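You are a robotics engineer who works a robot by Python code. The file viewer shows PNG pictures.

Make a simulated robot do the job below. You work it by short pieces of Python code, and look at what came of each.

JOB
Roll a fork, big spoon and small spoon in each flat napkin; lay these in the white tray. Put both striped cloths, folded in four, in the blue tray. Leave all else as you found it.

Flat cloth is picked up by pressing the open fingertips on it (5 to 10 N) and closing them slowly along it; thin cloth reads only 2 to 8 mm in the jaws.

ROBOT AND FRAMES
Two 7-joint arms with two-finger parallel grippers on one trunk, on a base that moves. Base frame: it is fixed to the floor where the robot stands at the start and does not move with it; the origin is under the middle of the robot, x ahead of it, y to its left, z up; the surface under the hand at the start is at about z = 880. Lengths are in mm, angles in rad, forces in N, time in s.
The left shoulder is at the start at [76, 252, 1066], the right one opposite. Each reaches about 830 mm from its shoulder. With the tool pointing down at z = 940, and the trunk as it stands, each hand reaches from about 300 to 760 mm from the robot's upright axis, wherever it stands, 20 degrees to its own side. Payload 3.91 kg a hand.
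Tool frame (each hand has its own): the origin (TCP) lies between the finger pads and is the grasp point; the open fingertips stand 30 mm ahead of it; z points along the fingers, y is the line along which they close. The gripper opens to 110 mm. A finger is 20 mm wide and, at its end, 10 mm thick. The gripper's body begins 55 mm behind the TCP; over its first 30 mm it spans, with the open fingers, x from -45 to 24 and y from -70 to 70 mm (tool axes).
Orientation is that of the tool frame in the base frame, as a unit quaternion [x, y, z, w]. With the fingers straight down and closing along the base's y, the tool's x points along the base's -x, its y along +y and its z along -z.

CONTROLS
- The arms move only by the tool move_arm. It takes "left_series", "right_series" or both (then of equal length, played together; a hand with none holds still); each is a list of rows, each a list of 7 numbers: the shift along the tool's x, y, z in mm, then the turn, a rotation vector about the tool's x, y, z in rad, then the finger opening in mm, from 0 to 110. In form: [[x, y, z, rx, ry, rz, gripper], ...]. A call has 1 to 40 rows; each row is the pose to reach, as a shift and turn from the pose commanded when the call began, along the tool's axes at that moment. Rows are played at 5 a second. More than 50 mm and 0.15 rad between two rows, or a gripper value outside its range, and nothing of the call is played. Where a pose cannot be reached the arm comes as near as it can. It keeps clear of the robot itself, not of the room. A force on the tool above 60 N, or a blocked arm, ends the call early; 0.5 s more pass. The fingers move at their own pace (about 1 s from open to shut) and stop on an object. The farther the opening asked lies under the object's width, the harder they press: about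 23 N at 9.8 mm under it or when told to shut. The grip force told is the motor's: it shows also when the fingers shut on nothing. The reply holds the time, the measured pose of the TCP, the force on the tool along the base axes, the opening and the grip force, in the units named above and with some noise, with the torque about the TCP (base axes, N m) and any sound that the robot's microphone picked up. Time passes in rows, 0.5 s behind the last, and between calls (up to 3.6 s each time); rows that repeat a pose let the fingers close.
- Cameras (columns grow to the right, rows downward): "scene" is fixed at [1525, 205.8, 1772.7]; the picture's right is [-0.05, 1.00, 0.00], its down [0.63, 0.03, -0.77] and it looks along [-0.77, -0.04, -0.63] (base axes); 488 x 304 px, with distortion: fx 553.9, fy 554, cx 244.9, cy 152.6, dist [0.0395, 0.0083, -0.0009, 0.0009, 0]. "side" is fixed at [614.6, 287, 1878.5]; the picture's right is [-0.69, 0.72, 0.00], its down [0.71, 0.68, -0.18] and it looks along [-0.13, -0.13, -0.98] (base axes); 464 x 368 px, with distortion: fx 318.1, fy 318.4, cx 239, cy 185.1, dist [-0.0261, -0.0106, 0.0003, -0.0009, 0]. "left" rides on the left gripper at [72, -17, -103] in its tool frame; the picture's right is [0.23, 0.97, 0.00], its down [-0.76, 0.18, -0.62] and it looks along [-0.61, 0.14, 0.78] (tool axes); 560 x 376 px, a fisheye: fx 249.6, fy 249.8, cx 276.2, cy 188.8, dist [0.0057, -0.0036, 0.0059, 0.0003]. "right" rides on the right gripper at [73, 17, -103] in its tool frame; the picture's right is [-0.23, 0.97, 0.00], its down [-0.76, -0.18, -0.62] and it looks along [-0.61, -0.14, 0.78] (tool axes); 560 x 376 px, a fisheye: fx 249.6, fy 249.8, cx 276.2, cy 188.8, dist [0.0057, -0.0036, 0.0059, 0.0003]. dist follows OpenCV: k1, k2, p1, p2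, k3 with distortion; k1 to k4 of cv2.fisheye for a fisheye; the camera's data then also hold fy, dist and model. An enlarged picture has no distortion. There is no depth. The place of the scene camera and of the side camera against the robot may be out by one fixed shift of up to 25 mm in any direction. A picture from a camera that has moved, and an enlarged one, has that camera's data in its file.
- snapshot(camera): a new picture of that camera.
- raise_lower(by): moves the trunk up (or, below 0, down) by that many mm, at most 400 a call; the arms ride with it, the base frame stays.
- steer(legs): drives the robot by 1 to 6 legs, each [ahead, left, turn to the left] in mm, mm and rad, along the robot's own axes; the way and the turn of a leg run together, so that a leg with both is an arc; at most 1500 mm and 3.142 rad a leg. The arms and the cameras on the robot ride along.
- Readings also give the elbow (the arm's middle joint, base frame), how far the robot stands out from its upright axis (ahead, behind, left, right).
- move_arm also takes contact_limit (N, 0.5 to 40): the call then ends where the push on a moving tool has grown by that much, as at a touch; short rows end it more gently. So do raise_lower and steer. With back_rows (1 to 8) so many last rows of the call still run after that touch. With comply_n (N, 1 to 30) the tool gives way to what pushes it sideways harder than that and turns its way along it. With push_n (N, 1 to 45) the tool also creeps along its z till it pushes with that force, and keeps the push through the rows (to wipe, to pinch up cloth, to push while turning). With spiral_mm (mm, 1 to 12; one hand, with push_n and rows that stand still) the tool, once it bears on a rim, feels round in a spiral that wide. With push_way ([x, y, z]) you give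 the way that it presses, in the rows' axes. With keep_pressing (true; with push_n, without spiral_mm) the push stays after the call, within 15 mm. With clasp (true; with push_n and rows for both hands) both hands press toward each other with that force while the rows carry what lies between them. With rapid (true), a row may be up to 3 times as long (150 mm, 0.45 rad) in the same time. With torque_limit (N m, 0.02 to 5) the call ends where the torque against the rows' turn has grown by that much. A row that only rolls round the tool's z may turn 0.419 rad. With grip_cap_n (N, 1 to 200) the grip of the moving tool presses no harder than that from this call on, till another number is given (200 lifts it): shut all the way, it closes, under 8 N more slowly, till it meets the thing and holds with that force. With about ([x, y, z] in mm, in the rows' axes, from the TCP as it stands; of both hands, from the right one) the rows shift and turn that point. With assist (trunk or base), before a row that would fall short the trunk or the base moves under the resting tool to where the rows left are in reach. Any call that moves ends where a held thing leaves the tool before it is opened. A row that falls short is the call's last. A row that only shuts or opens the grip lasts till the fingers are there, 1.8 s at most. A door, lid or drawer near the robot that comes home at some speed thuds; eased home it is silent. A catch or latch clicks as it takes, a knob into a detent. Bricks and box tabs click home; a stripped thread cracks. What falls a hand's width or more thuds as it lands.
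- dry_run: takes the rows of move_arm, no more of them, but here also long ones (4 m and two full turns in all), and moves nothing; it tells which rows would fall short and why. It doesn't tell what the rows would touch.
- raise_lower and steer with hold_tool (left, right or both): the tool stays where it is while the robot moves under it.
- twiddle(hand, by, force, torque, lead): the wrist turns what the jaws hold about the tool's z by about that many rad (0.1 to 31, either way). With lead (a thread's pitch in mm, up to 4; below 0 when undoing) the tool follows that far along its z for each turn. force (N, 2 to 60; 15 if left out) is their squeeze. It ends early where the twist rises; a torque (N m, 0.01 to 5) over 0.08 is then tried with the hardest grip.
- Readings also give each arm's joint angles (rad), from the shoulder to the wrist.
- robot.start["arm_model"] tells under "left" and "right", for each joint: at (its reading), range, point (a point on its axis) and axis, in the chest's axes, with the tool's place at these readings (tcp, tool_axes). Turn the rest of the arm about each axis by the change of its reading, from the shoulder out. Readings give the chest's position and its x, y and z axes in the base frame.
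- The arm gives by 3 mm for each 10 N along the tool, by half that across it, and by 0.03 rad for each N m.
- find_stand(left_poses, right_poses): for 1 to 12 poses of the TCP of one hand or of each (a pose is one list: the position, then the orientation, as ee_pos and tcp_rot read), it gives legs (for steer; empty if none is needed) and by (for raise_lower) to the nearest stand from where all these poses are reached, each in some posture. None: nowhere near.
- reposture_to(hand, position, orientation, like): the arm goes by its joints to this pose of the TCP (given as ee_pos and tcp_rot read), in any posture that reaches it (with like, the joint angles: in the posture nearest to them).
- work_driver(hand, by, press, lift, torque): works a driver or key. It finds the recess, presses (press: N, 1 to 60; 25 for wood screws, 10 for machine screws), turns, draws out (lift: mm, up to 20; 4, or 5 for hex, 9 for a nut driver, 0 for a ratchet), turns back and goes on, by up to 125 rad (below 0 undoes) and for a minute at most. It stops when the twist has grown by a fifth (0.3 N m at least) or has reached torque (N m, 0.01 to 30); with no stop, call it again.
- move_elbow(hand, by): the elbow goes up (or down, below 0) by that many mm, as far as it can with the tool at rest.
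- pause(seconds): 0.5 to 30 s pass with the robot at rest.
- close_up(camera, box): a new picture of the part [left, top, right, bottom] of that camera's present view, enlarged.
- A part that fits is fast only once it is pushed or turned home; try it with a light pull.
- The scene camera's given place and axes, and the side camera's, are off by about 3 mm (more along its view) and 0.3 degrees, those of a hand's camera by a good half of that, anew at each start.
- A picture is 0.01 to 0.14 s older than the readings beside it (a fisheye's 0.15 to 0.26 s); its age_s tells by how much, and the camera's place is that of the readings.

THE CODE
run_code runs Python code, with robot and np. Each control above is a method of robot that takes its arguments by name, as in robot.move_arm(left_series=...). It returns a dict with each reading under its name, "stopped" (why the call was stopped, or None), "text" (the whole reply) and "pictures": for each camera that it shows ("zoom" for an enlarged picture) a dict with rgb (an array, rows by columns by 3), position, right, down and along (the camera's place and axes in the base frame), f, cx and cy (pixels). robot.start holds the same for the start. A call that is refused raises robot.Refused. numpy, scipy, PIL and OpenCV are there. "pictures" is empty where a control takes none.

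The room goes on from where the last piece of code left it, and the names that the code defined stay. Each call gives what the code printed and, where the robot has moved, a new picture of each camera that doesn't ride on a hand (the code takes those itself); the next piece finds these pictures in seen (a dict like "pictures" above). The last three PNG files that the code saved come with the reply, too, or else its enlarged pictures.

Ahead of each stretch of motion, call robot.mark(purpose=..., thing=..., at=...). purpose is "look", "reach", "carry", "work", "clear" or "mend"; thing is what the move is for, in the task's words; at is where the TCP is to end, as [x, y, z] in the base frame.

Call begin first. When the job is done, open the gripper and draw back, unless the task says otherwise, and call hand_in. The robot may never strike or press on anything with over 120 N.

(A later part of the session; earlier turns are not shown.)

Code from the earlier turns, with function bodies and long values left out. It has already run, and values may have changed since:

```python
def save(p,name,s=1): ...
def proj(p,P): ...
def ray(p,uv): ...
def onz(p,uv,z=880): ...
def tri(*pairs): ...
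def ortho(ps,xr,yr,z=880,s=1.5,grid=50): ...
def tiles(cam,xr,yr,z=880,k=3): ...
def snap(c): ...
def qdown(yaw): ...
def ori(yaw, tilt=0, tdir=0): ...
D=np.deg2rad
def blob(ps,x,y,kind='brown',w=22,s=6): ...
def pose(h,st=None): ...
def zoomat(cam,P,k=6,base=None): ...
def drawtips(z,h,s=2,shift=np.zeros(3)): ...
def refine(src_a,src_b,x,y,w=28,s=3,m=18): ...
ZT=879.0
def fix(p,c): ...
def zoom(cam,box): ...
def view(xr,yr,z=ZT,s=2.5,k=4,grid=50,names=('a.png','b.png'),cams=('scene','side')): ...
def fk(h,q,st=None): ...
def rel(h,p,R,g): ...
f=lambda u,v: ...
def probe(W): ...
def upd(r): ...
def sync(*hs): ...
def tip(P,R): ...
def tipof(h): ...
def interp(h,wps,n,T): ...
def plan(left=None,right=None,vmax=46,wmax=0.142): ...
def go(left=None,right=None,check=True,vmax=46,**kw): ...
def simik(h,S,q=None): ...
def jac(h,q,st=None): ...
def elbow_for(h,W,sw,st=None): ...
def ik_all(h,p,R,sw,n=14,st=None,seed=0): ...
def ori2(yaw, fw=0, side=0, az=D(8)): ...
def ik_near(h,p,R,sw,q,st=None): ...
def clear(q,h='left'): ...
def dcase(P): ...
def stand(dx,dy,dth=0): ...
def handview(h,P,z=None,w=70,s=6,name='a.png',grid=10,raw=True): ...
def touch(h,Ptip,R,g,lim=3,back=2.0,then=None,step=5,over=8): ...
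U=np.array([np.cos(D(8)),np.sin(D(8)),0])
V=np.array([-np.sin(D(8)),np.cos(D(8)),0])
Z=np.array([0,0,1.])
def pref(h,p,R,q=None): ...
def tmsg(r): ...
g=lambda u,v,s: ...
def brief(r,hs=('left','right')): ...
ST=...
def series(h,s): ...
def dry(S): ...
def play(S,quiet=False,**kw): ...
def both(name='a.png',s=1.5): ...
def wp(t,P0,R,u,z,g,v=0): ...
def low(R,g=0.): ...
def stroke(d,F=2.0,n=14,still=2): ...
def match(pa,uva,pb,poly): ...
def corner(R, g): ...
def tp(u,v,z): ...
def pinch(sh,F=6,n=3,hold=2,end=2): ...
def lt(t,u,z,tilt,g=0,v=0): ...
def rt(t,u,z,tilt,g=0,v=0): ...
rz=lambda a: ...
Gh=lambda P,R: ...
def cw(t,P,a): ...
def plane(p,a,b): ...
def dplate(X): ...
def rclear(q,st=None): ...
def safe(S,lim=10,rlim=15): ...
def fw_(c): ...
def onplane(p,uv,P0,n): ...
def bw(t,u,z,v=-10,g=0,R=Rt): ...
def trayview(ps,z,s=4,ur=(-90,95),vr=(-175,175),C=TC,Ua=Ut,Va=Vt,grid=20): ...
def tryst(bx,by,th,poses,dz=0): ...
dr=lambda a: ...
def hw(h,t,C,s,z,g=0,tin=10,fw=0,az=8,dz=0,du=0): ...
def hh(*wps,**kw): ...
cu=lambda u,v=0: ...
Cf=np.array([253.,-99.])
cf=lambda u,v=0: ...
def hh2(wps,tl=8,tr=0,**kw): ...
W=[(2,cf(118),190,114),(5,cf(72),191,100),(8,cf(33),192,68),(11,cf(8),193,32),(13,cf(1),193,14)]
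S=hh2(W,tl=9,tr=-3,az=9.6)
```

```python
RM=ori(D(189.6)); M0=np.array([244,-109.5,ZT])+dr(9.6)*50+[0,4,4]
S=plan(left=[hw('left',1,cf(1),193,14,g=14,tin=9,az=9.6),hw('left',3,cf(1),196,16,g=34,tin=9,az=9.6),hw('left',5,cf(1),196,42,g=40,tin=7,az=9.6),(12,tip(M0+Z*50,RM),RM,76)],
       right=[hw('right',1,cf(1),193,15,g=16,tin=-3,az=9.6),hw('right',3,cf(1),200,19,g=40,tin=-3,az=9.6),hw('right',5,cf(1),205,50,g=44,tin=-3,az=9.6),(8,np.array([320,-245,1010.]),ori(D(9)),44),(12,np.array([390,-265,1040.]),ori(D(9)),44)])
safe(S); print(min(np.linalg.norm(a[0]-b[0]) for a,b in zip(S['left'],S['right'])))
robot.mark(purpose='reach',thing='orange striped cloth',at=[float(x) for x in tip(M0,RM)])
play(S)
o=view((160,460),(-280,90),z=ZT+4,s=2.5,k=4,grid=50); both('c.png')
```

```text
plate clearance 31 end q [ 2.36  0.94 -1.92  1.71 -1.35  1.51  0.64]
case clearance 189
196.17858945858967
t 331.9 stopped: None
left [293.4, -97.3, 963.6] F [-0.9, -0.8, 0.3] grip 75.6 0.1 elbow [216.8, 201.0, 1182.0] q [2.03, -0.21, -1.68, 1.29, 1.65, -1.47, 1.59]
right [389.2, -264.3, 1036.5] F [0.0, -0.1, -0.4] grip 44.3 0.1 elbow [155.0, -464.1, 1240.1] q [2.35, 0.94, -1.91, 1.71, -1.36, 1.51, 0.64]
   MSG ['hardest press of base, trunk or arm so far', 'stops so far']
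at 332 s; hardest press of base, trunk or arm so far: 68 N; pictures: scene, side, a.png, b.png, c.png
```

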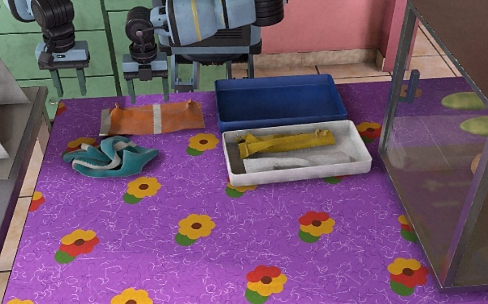

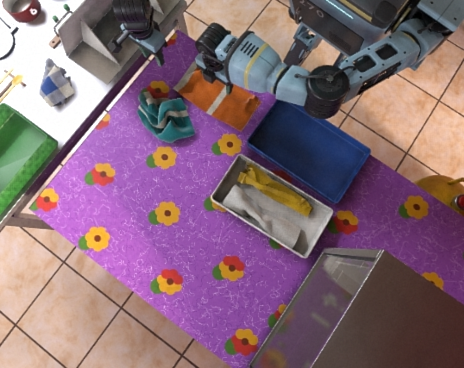

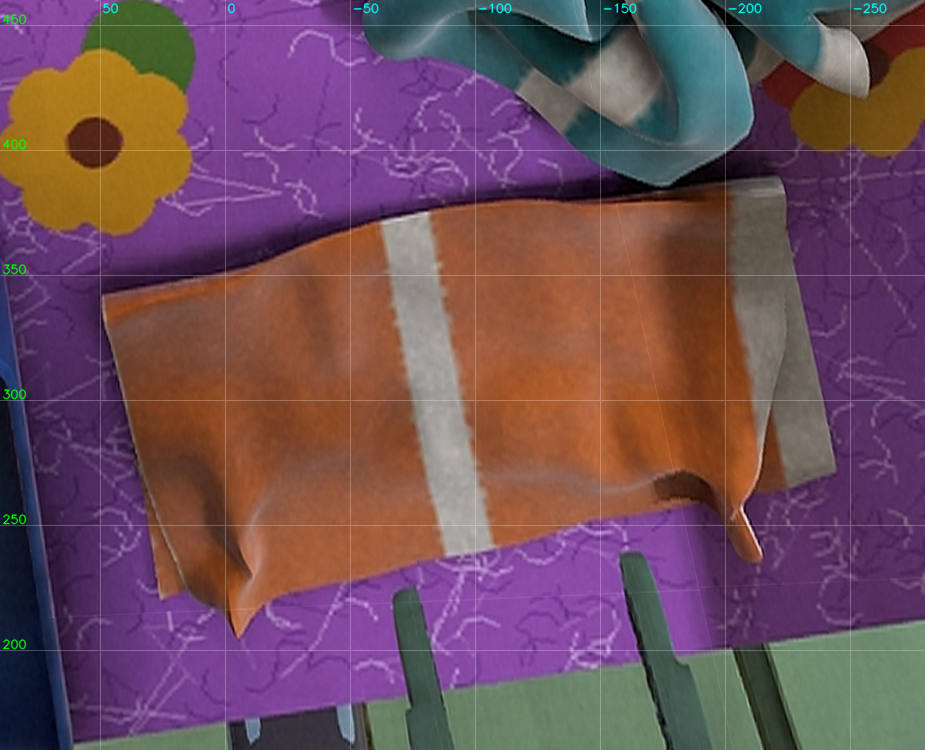

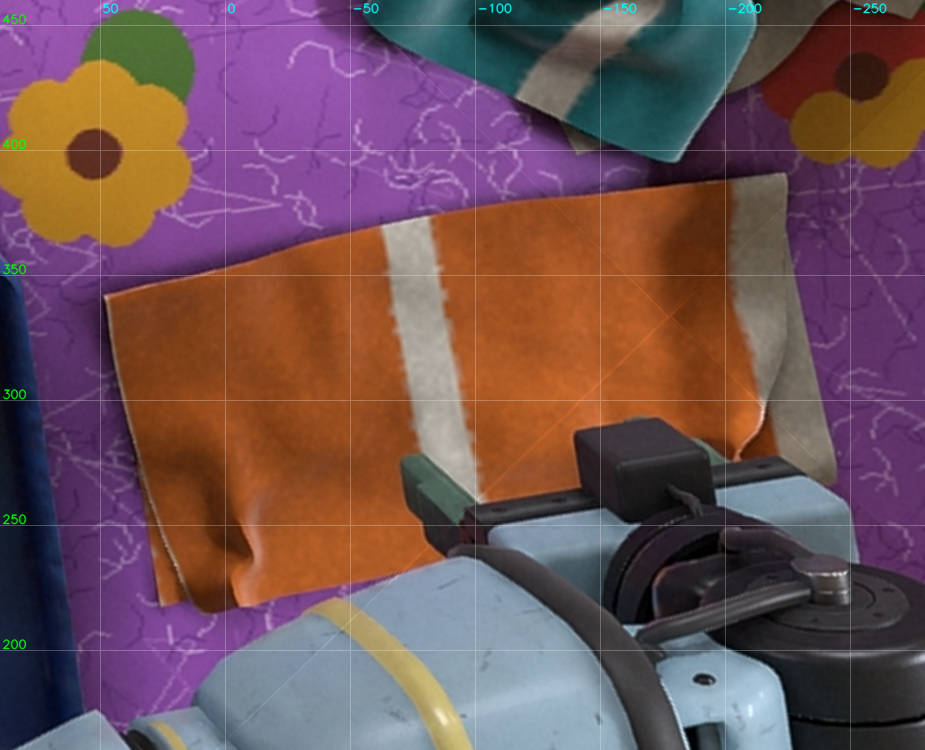

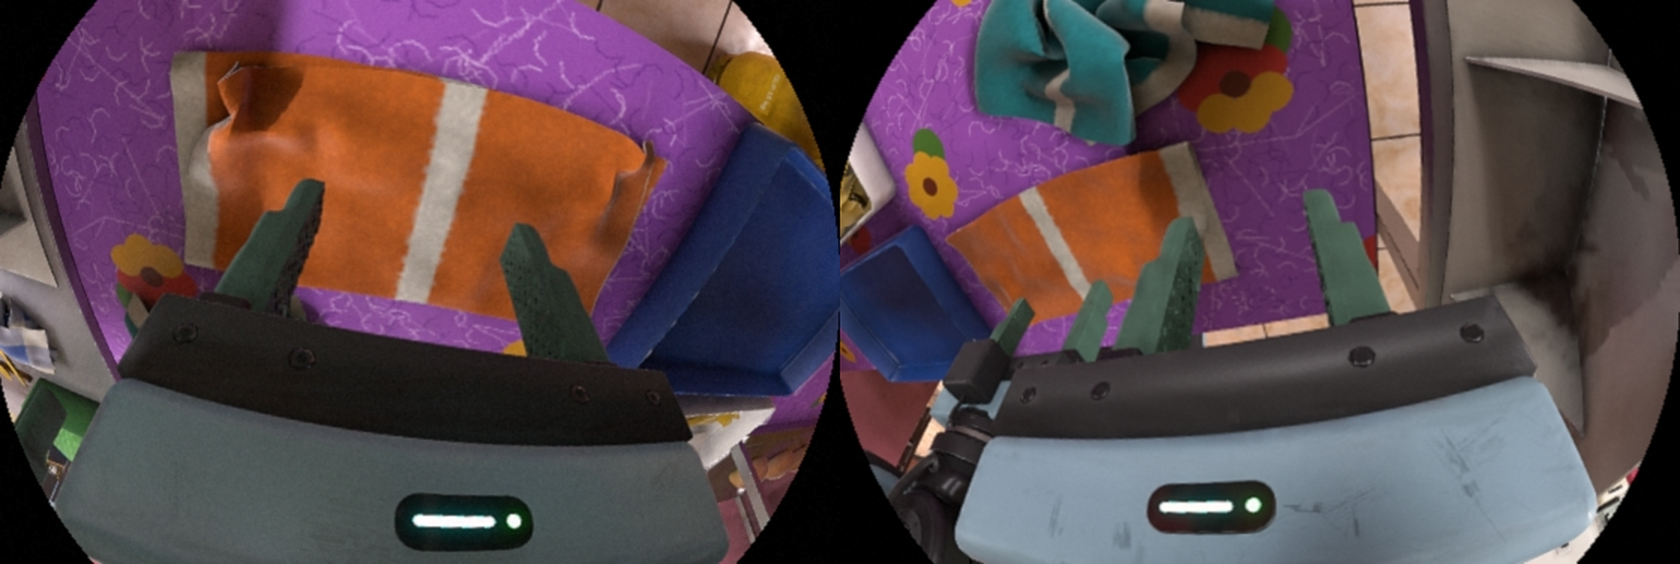

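```python
pl=snap('left'); z=zoomat('left',np.array([280,-100,ZT+4.]),k=1.5,base=pl)
save(ortho([pl,z],(180,420),(-280,80),z=ZT+5,s=3,grid=20),'a.png')
z=zoomat('left',np.array([265,-205,ZT+14.]),k=5,base=pl); z2=zoomat('left',np.array([230,0,ZT+14.]),k=5,base=pl); save(np.hstack([z['rgb'],z2['rgb']]),'b.png',1.2)
```

```text
at 332 s; hardest press of base, trunk or arm so far: 68 N; pictures: a.png, b.png
```

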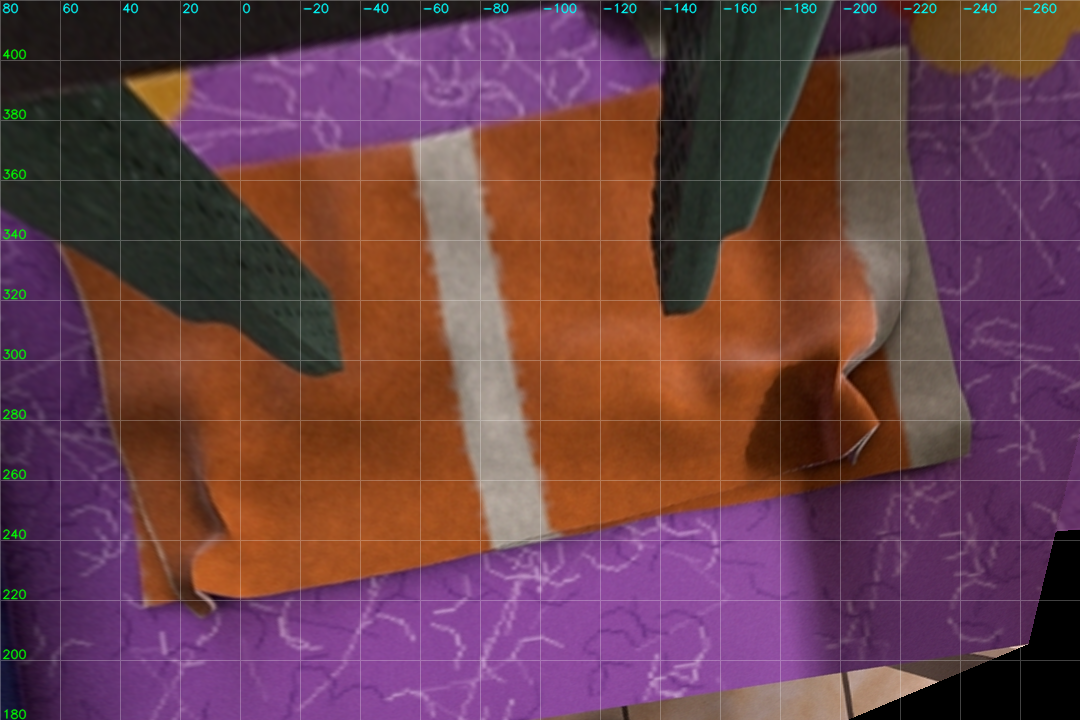

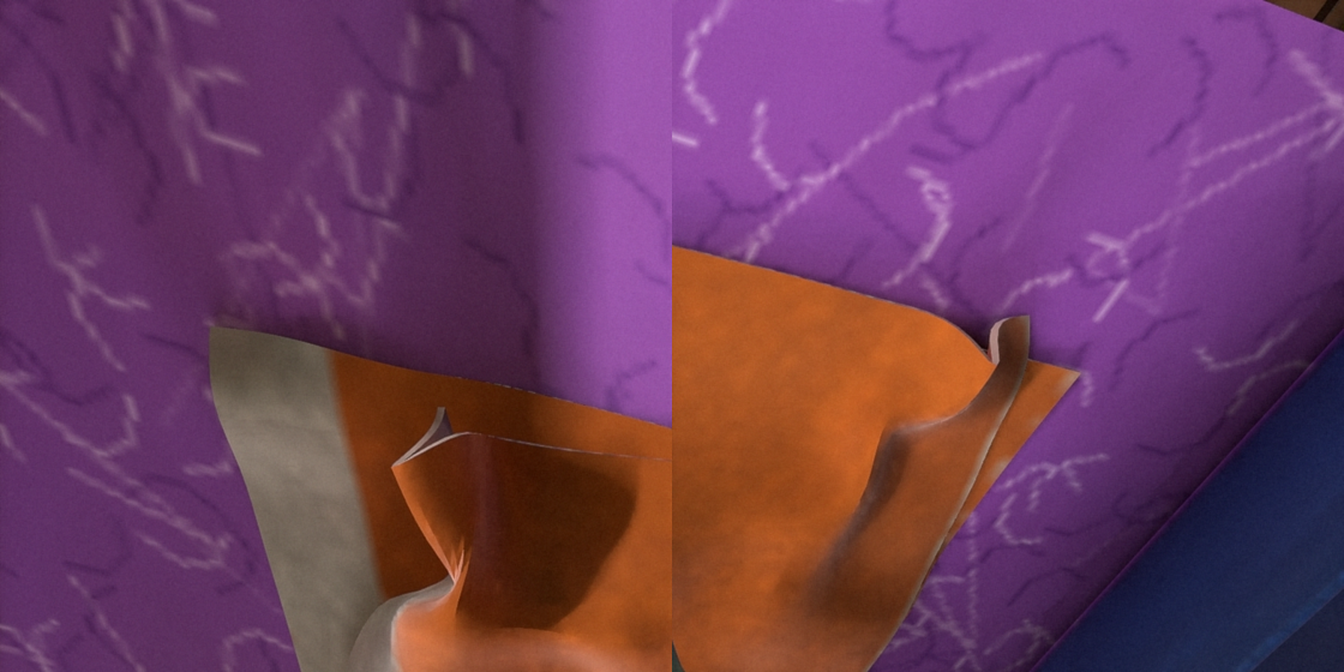

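```python
M0=np.array([243,-105,ZT+5.])+dr(10)*46
S=plan(left=[(5,tip(M0+Z*5,RM),RM,76)]); play(S,quiet=True)
robot.mark(purpose='work',thing='orange striped cloth',at=[float(x) for x in tip(M0,RM)])
pinch({'left':dr(10)*7},F=9,n=7,hold=2,end=2)
o=view((160,460),(-280,90),z=ZT+4,s=2.5,k=4,grid=50); both('c.png')
```

```text
t 335.8 stopped: None
left [294.5, -95.9, 913.9] F [-2.7, 0.9, 7.9] grip 4.0 22.5 elbow [216.9, 198.1, 1155.0] q [1.95, -0.21, -1.75, 1.27, 1.6, -1.4, 1.57]
   MSG ['left_mean force', 'right_mean force', 'hardest press of base, trunk or arm so far', 'stops so far']
left tip [294.4 -96.  883.9]
at 336 s; hardest press of base, trunk or arm so far: 68 N; pictures: scene, side, a.png, b.png, c.png
```

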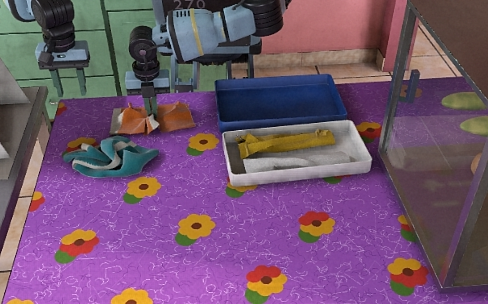

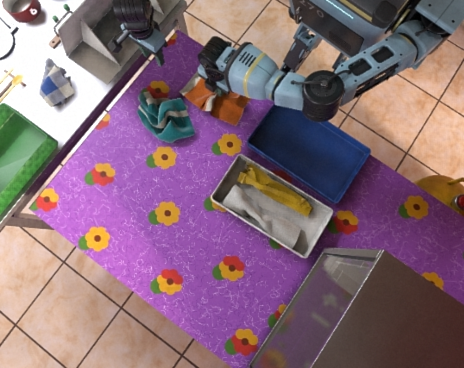

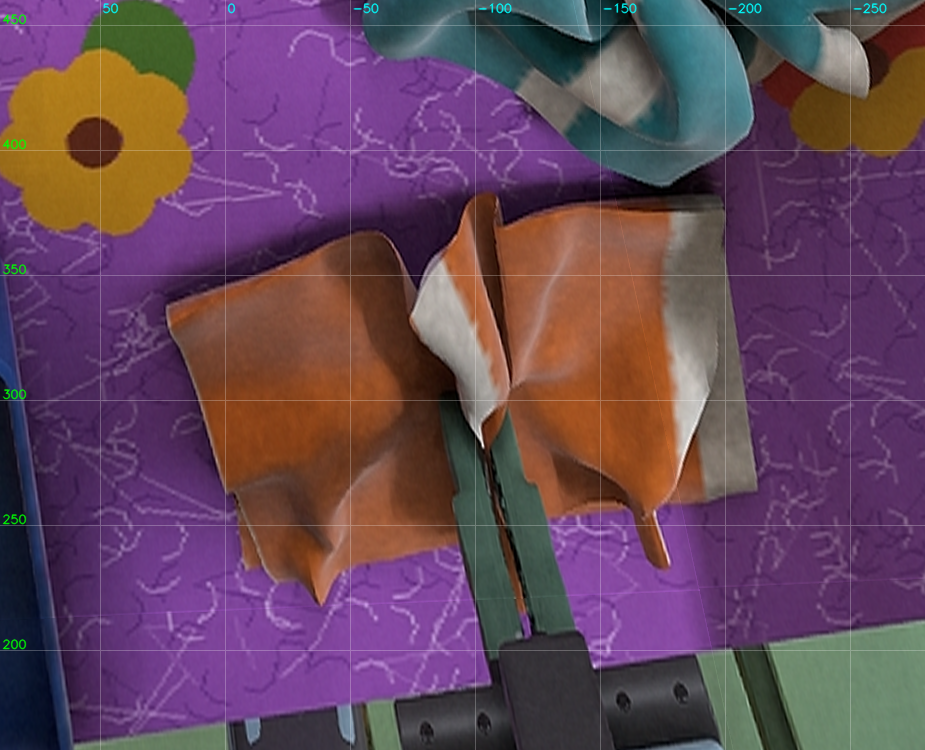

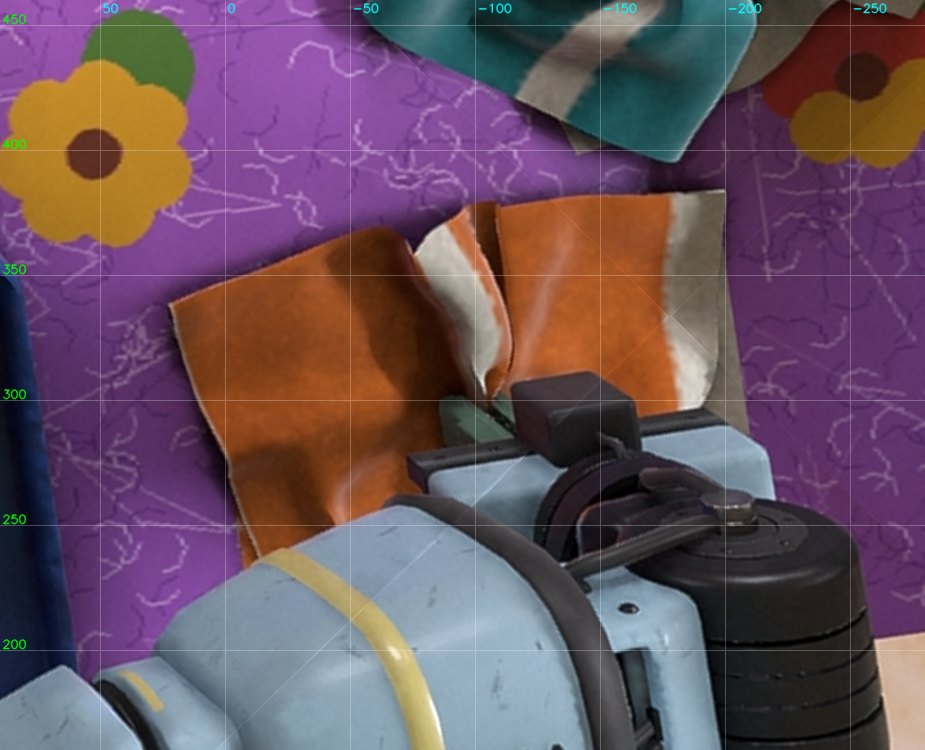

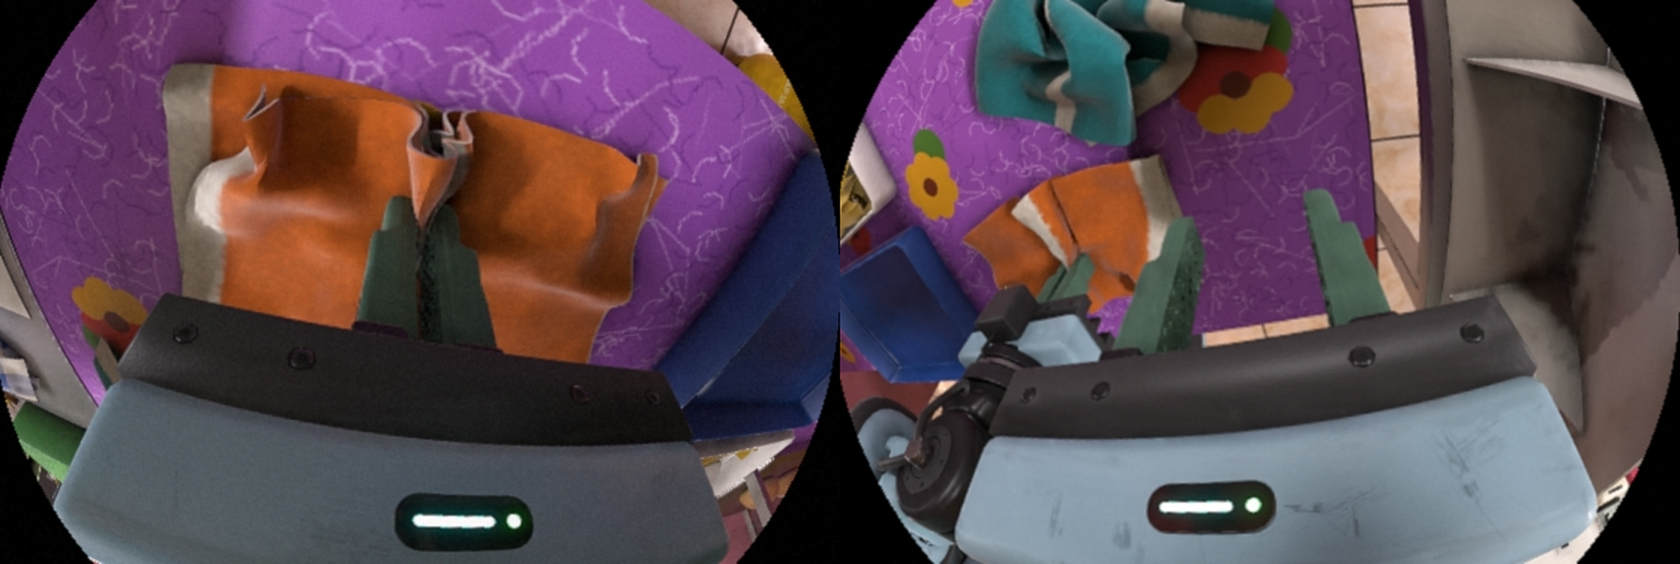

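```python
p0=pose('left')[0]
S=plan(left=[(3,p0+Z*40,RM,0),(8,p0+Z*150+V*20,RM,0)]); safe(S)
robot.mark(purpose='work',thing='orange striped cloth',at=[float(x) for x in S['left'][-1][0]])
play(S)
Pm=tipof('left')-Z*45
b=zoomat('scene',Pm,k=4); save(b['rgb'],'a.png',1.8); both('c.png'); b2=zoomat('side',Pm,k=4); save(b2['rgb'],'b.png',1.6)
```

```text
case clearance 273
t 337.8 stopped: None
left [291.9, -76.3, 1061.2] F [-1.1, -0.6, 0.1] grip 4.0 23.7 elbow [216.0, 221.8, 1232.8] q [2.16, -0.14, -1.54, 1.34, 1.75, -1.62, 1.59]
   MSG ['hardest press of base, trunk or arm so far', 'stops so far']
at 339 s; hardest press of base, trunk or arm so far: 68 N; pictures: scene, side, a.png, c.png, b.png
```

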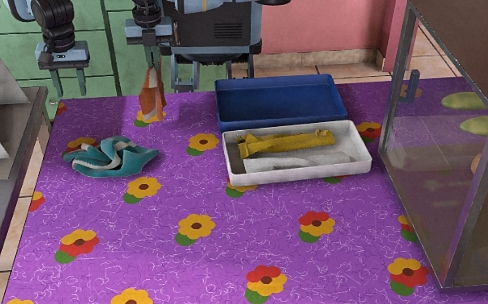

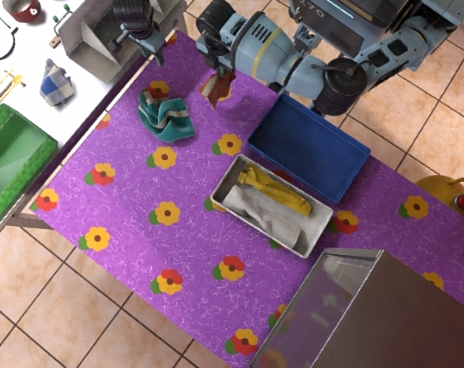

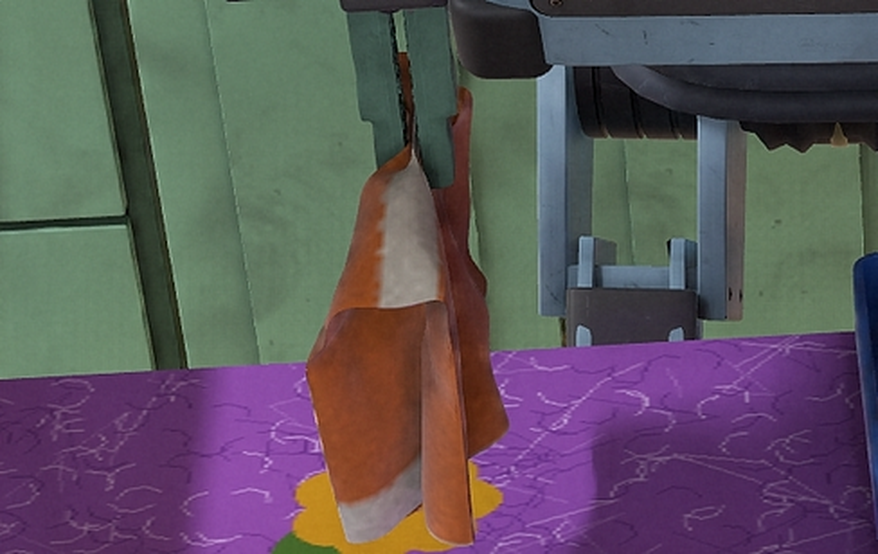

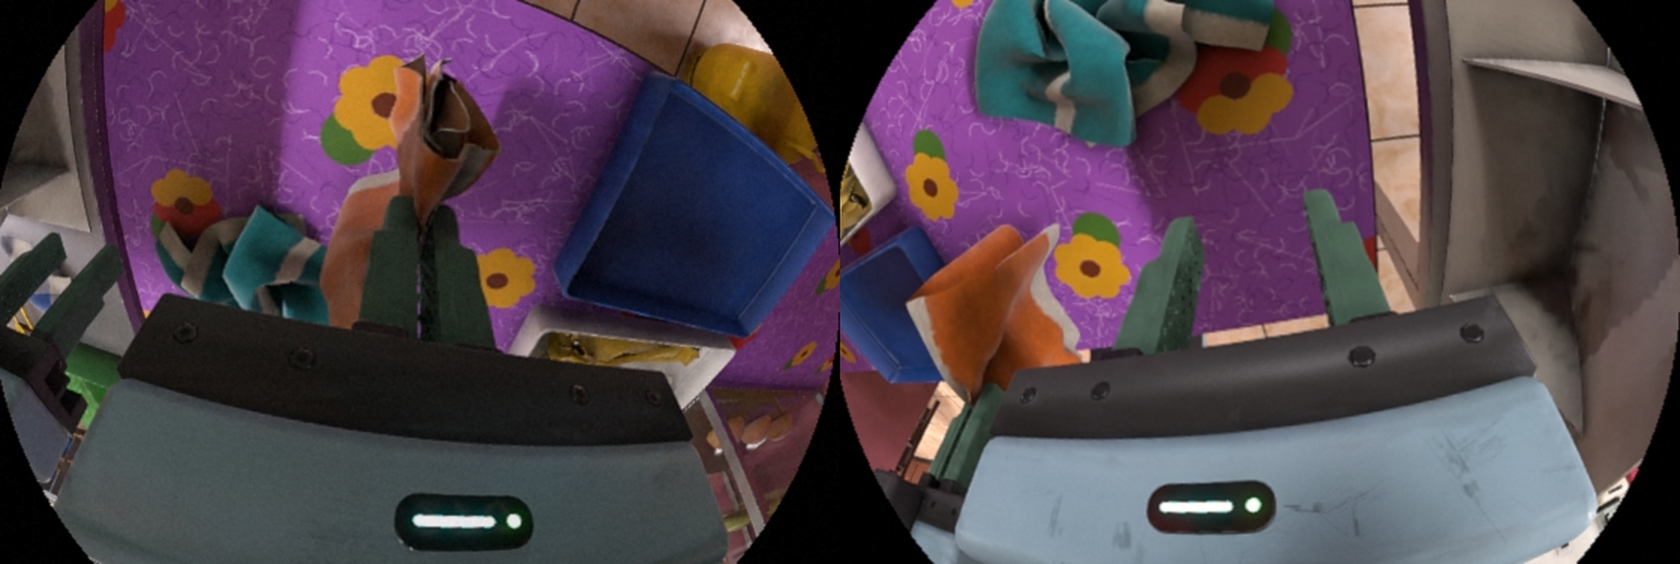

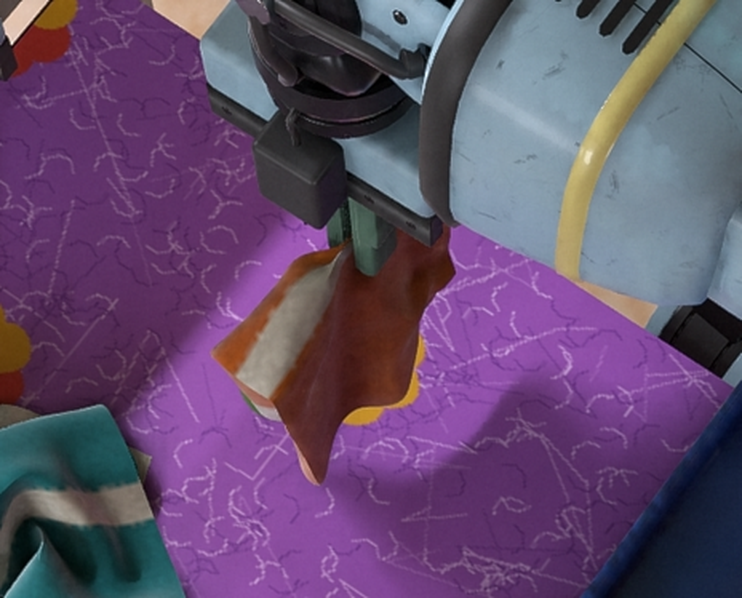

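```python
BC=np.array([243,244,ZT]); offB=np.array([0,4,4.])
def bt(t,u,v,z,side,g=0,yaw=188.5): R=ori2(D(yaw),0,D(side)); return (t,tip(BC+U*u+V*v+Z*z+offB,R),R,g)
S=plan(left=[bt(3,-3,-255,118,-4),bt(7,-8,-170,92,-15),bt(11,-10,-90,66,-28),bt(15,-10,-36,24,-38)]); safe(S)
robot.mark(purpose='carry',thing='orange striped cloth',at=[float(x) for x in bt(0,-10,-28,15,-40)[1]])
play(S)
Pm=BC-V*80+Z*10
b=zoomat('scene',Pm,k=3.5); save(b['rgb'],'a.png',1.8); both('c.png')
def blue(name='b.png',z=ZT+10,gam=0.75,cam='side'):
    ts=tiles(cam,(120,370),(70,420),ZT,k=5); im=trayview(ts,z,s=3.6,ur=(-115,115),vr=(-175,175),C=BC,Ua=U,Va=V); save((255*(im/255.)**gam).astype(np.uint8),name)
blue()
```

```text
case clearance 178
t 343.1 stopped: None
left [236.2, 229.7, 927.6] F [-1.4, -0.8, 0.8] grip 4.0 22.9 elbow [22.1, 577.9, 1124.0] q [1.68, 1.16, -1.54, 2.18, 1.7, -0.87, 0.95]
   MSG ['hardest press of base, trunk or arm so far', 'stops so far']
at 343 s; hardest press of base, trunk or arm so far: 68 N; pictures: scene, side, a.png, c.png, b.png
```

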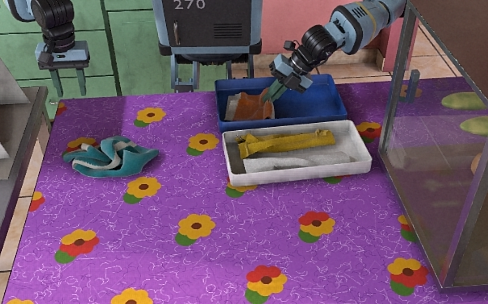

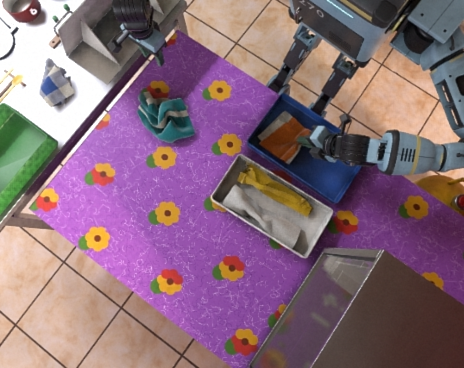

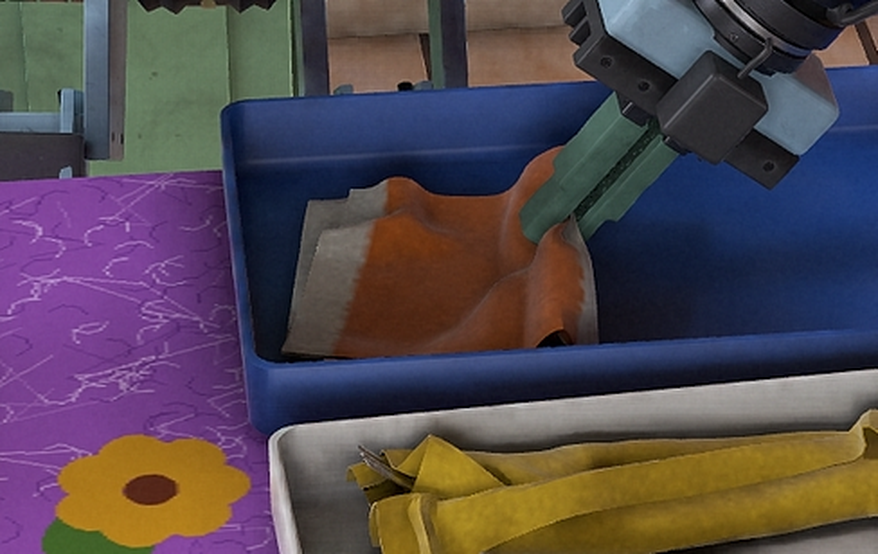

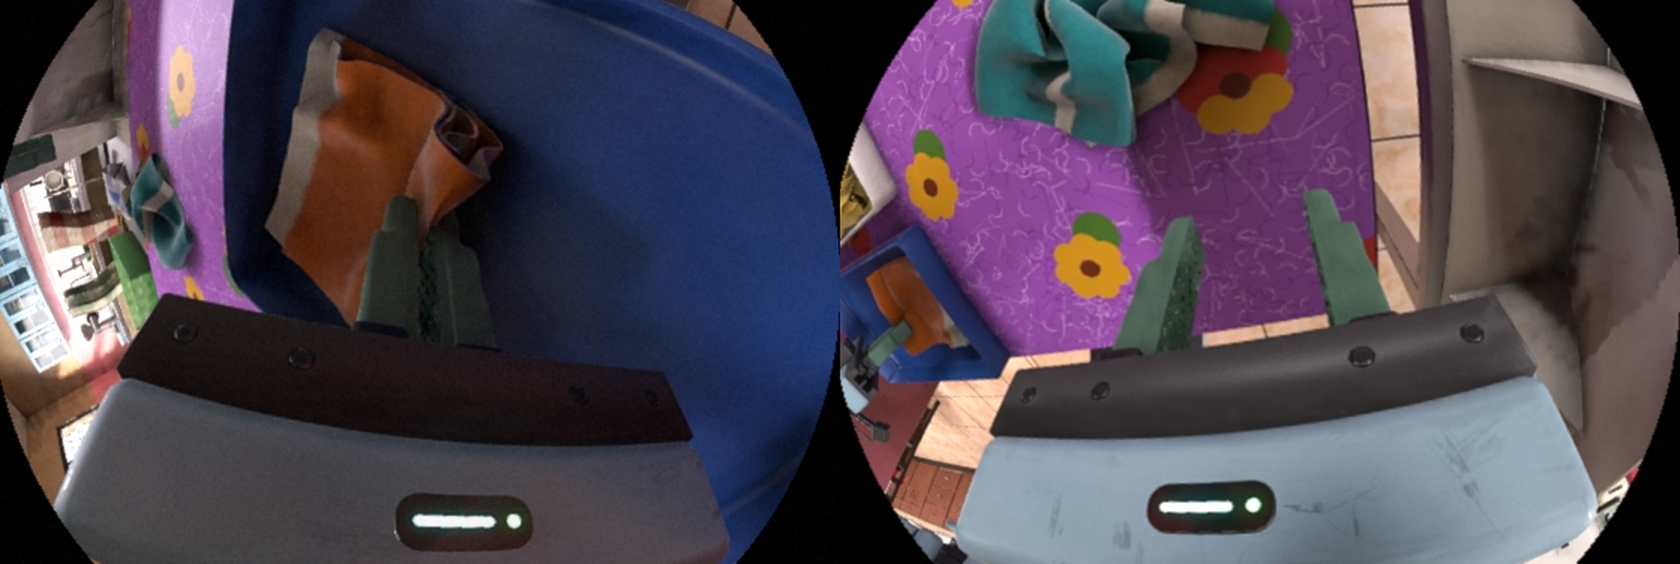

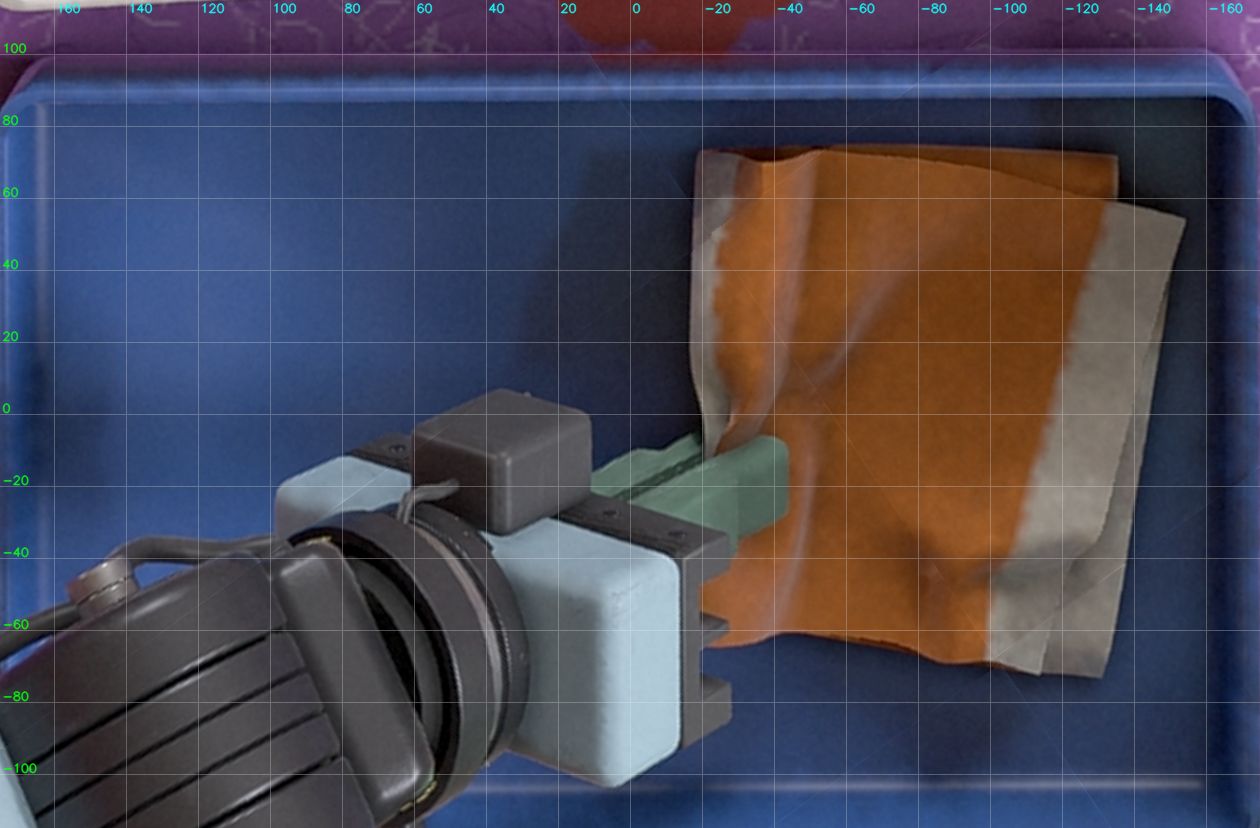

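```python
S=plan(left=[bt(2,-10,-31,18,-40),bt(3,-10,-31,19,-40,g=14),bt(5,-10,-28,27,-40,g=34),bt(8,-10,10,70,-34,g=36),bt(12,-10,25,105,-12,g=20)]); safe(S)
robot.mark(purpose='clear',thing='orange striped cloth',at=[float(x) for x in S['left'][-1][0]])
play(S)
b=zoomat('scene',Pm,k=4.5); save(b['rgb'],'a.png',1.8); 
pl=snap('left'); z=zoomat('left',BC-V*70+Z*10,k=2.2,base=pl); save((255*(z['rgb']/255.)**0.7).astype(np.uint8),'c.png',1.6)
blue()
```

```text
case clearance 189
t 346.2 stopped: None
left [228.8, 277.4, 1014.4] F [-1.2, -0.7, 0.6] grip 20.3 0.1 elbow [47.1, 570.0, 1175.1] q [1.99, 1.1, -1.48, 2.24, 1.7, -1.45, 1.21]
   MSG ['hardest press of base, trunk or arm so far', 'stops so far']
at 346 s; hardest press of base, trunk or arm so far: 68 N; pictures: scene, side, a.png, c.png, b.png
```

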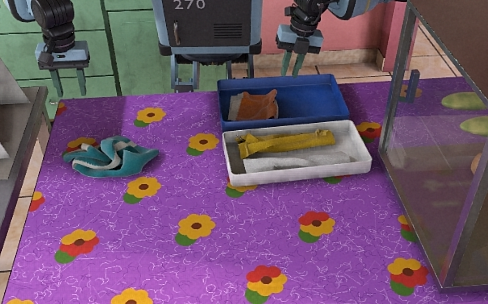

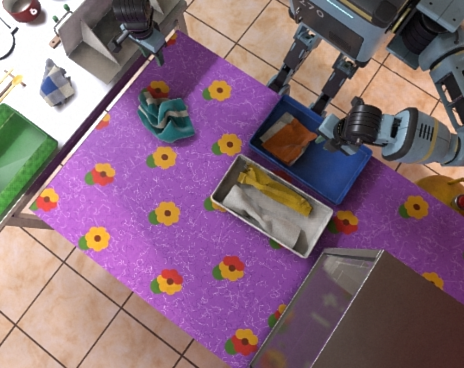

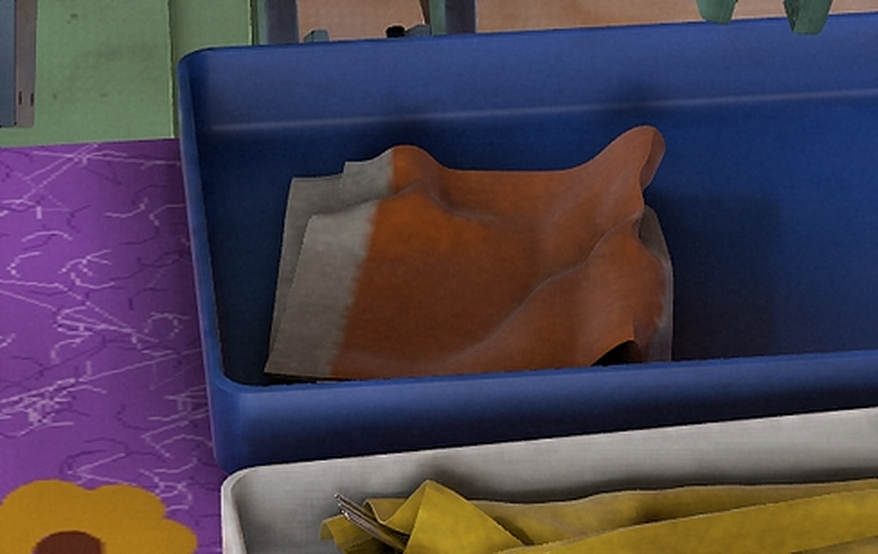

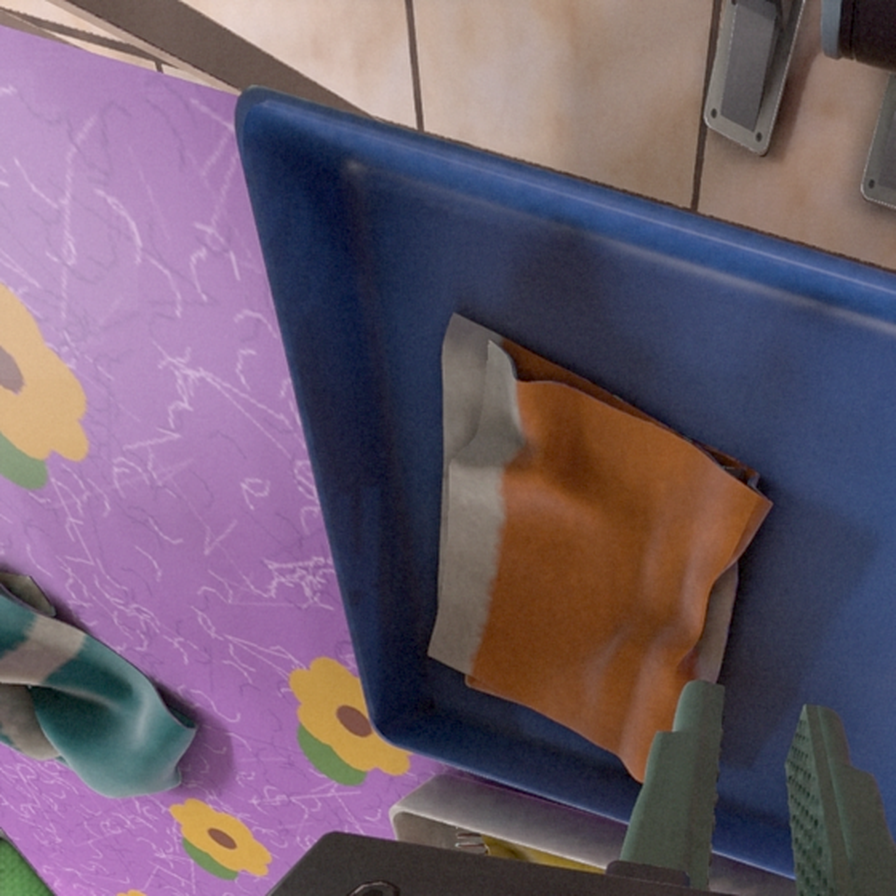

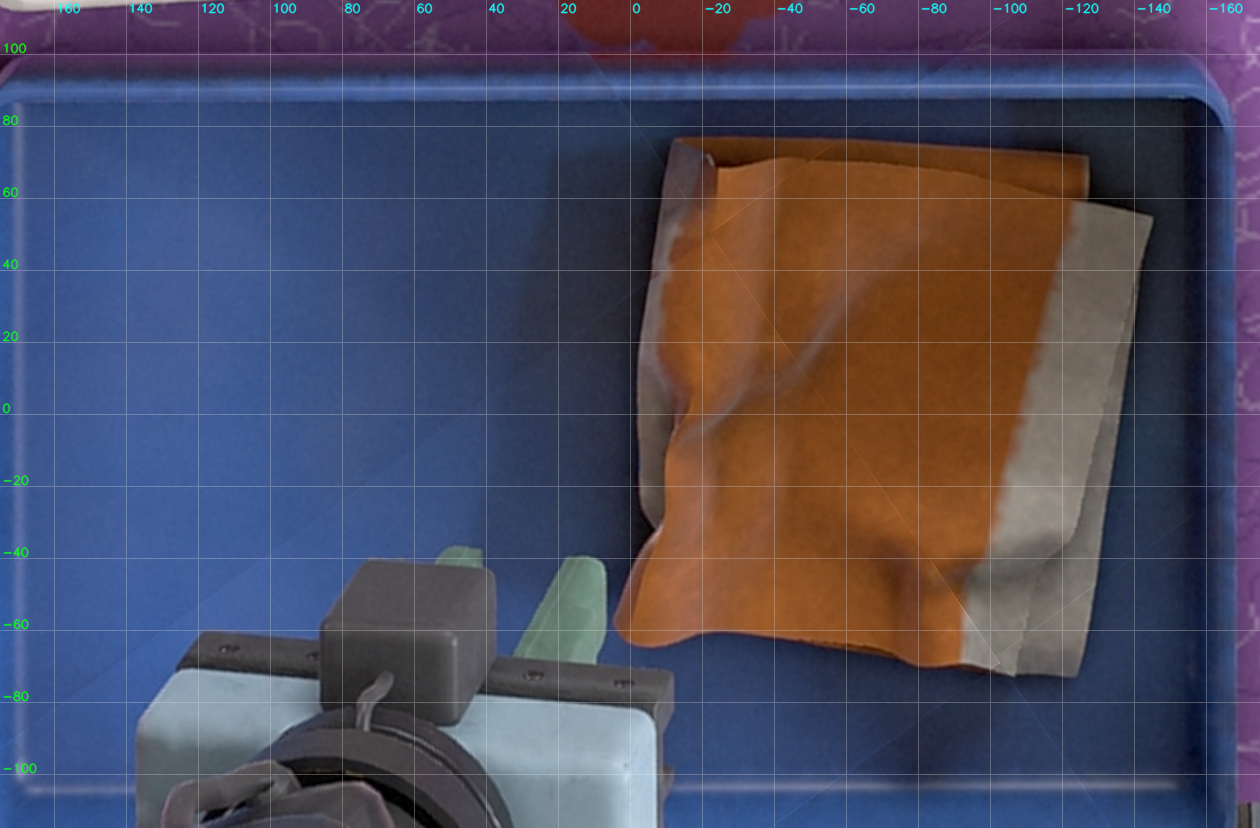

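```python
BC=BC+V*6.5
Pt=np.array([470,-170,ZT+10.])
pr=snap('right'); z=zoomat('right',Pt,k=2.0,base=pr); save((255*(z['rgb']/255.)**0.7).astype(np.uint8),'a.png',1.9); zr=z
b=zoomat('scene',Pt,k=4.2); save((255*(b['rgb']/255.)**0.7).astype(np.uint8),'b.png',2.2)
b2=zoomat('side',Pt,k=6); save((255*(b2['rgb']/255.)**0.7).astype(np.uint8),'c.png',2.2)
```

```text
at 346 s; hardest press of base, trunk or arm so far: 68 N; pictures: a.png, b.png, c.png
```

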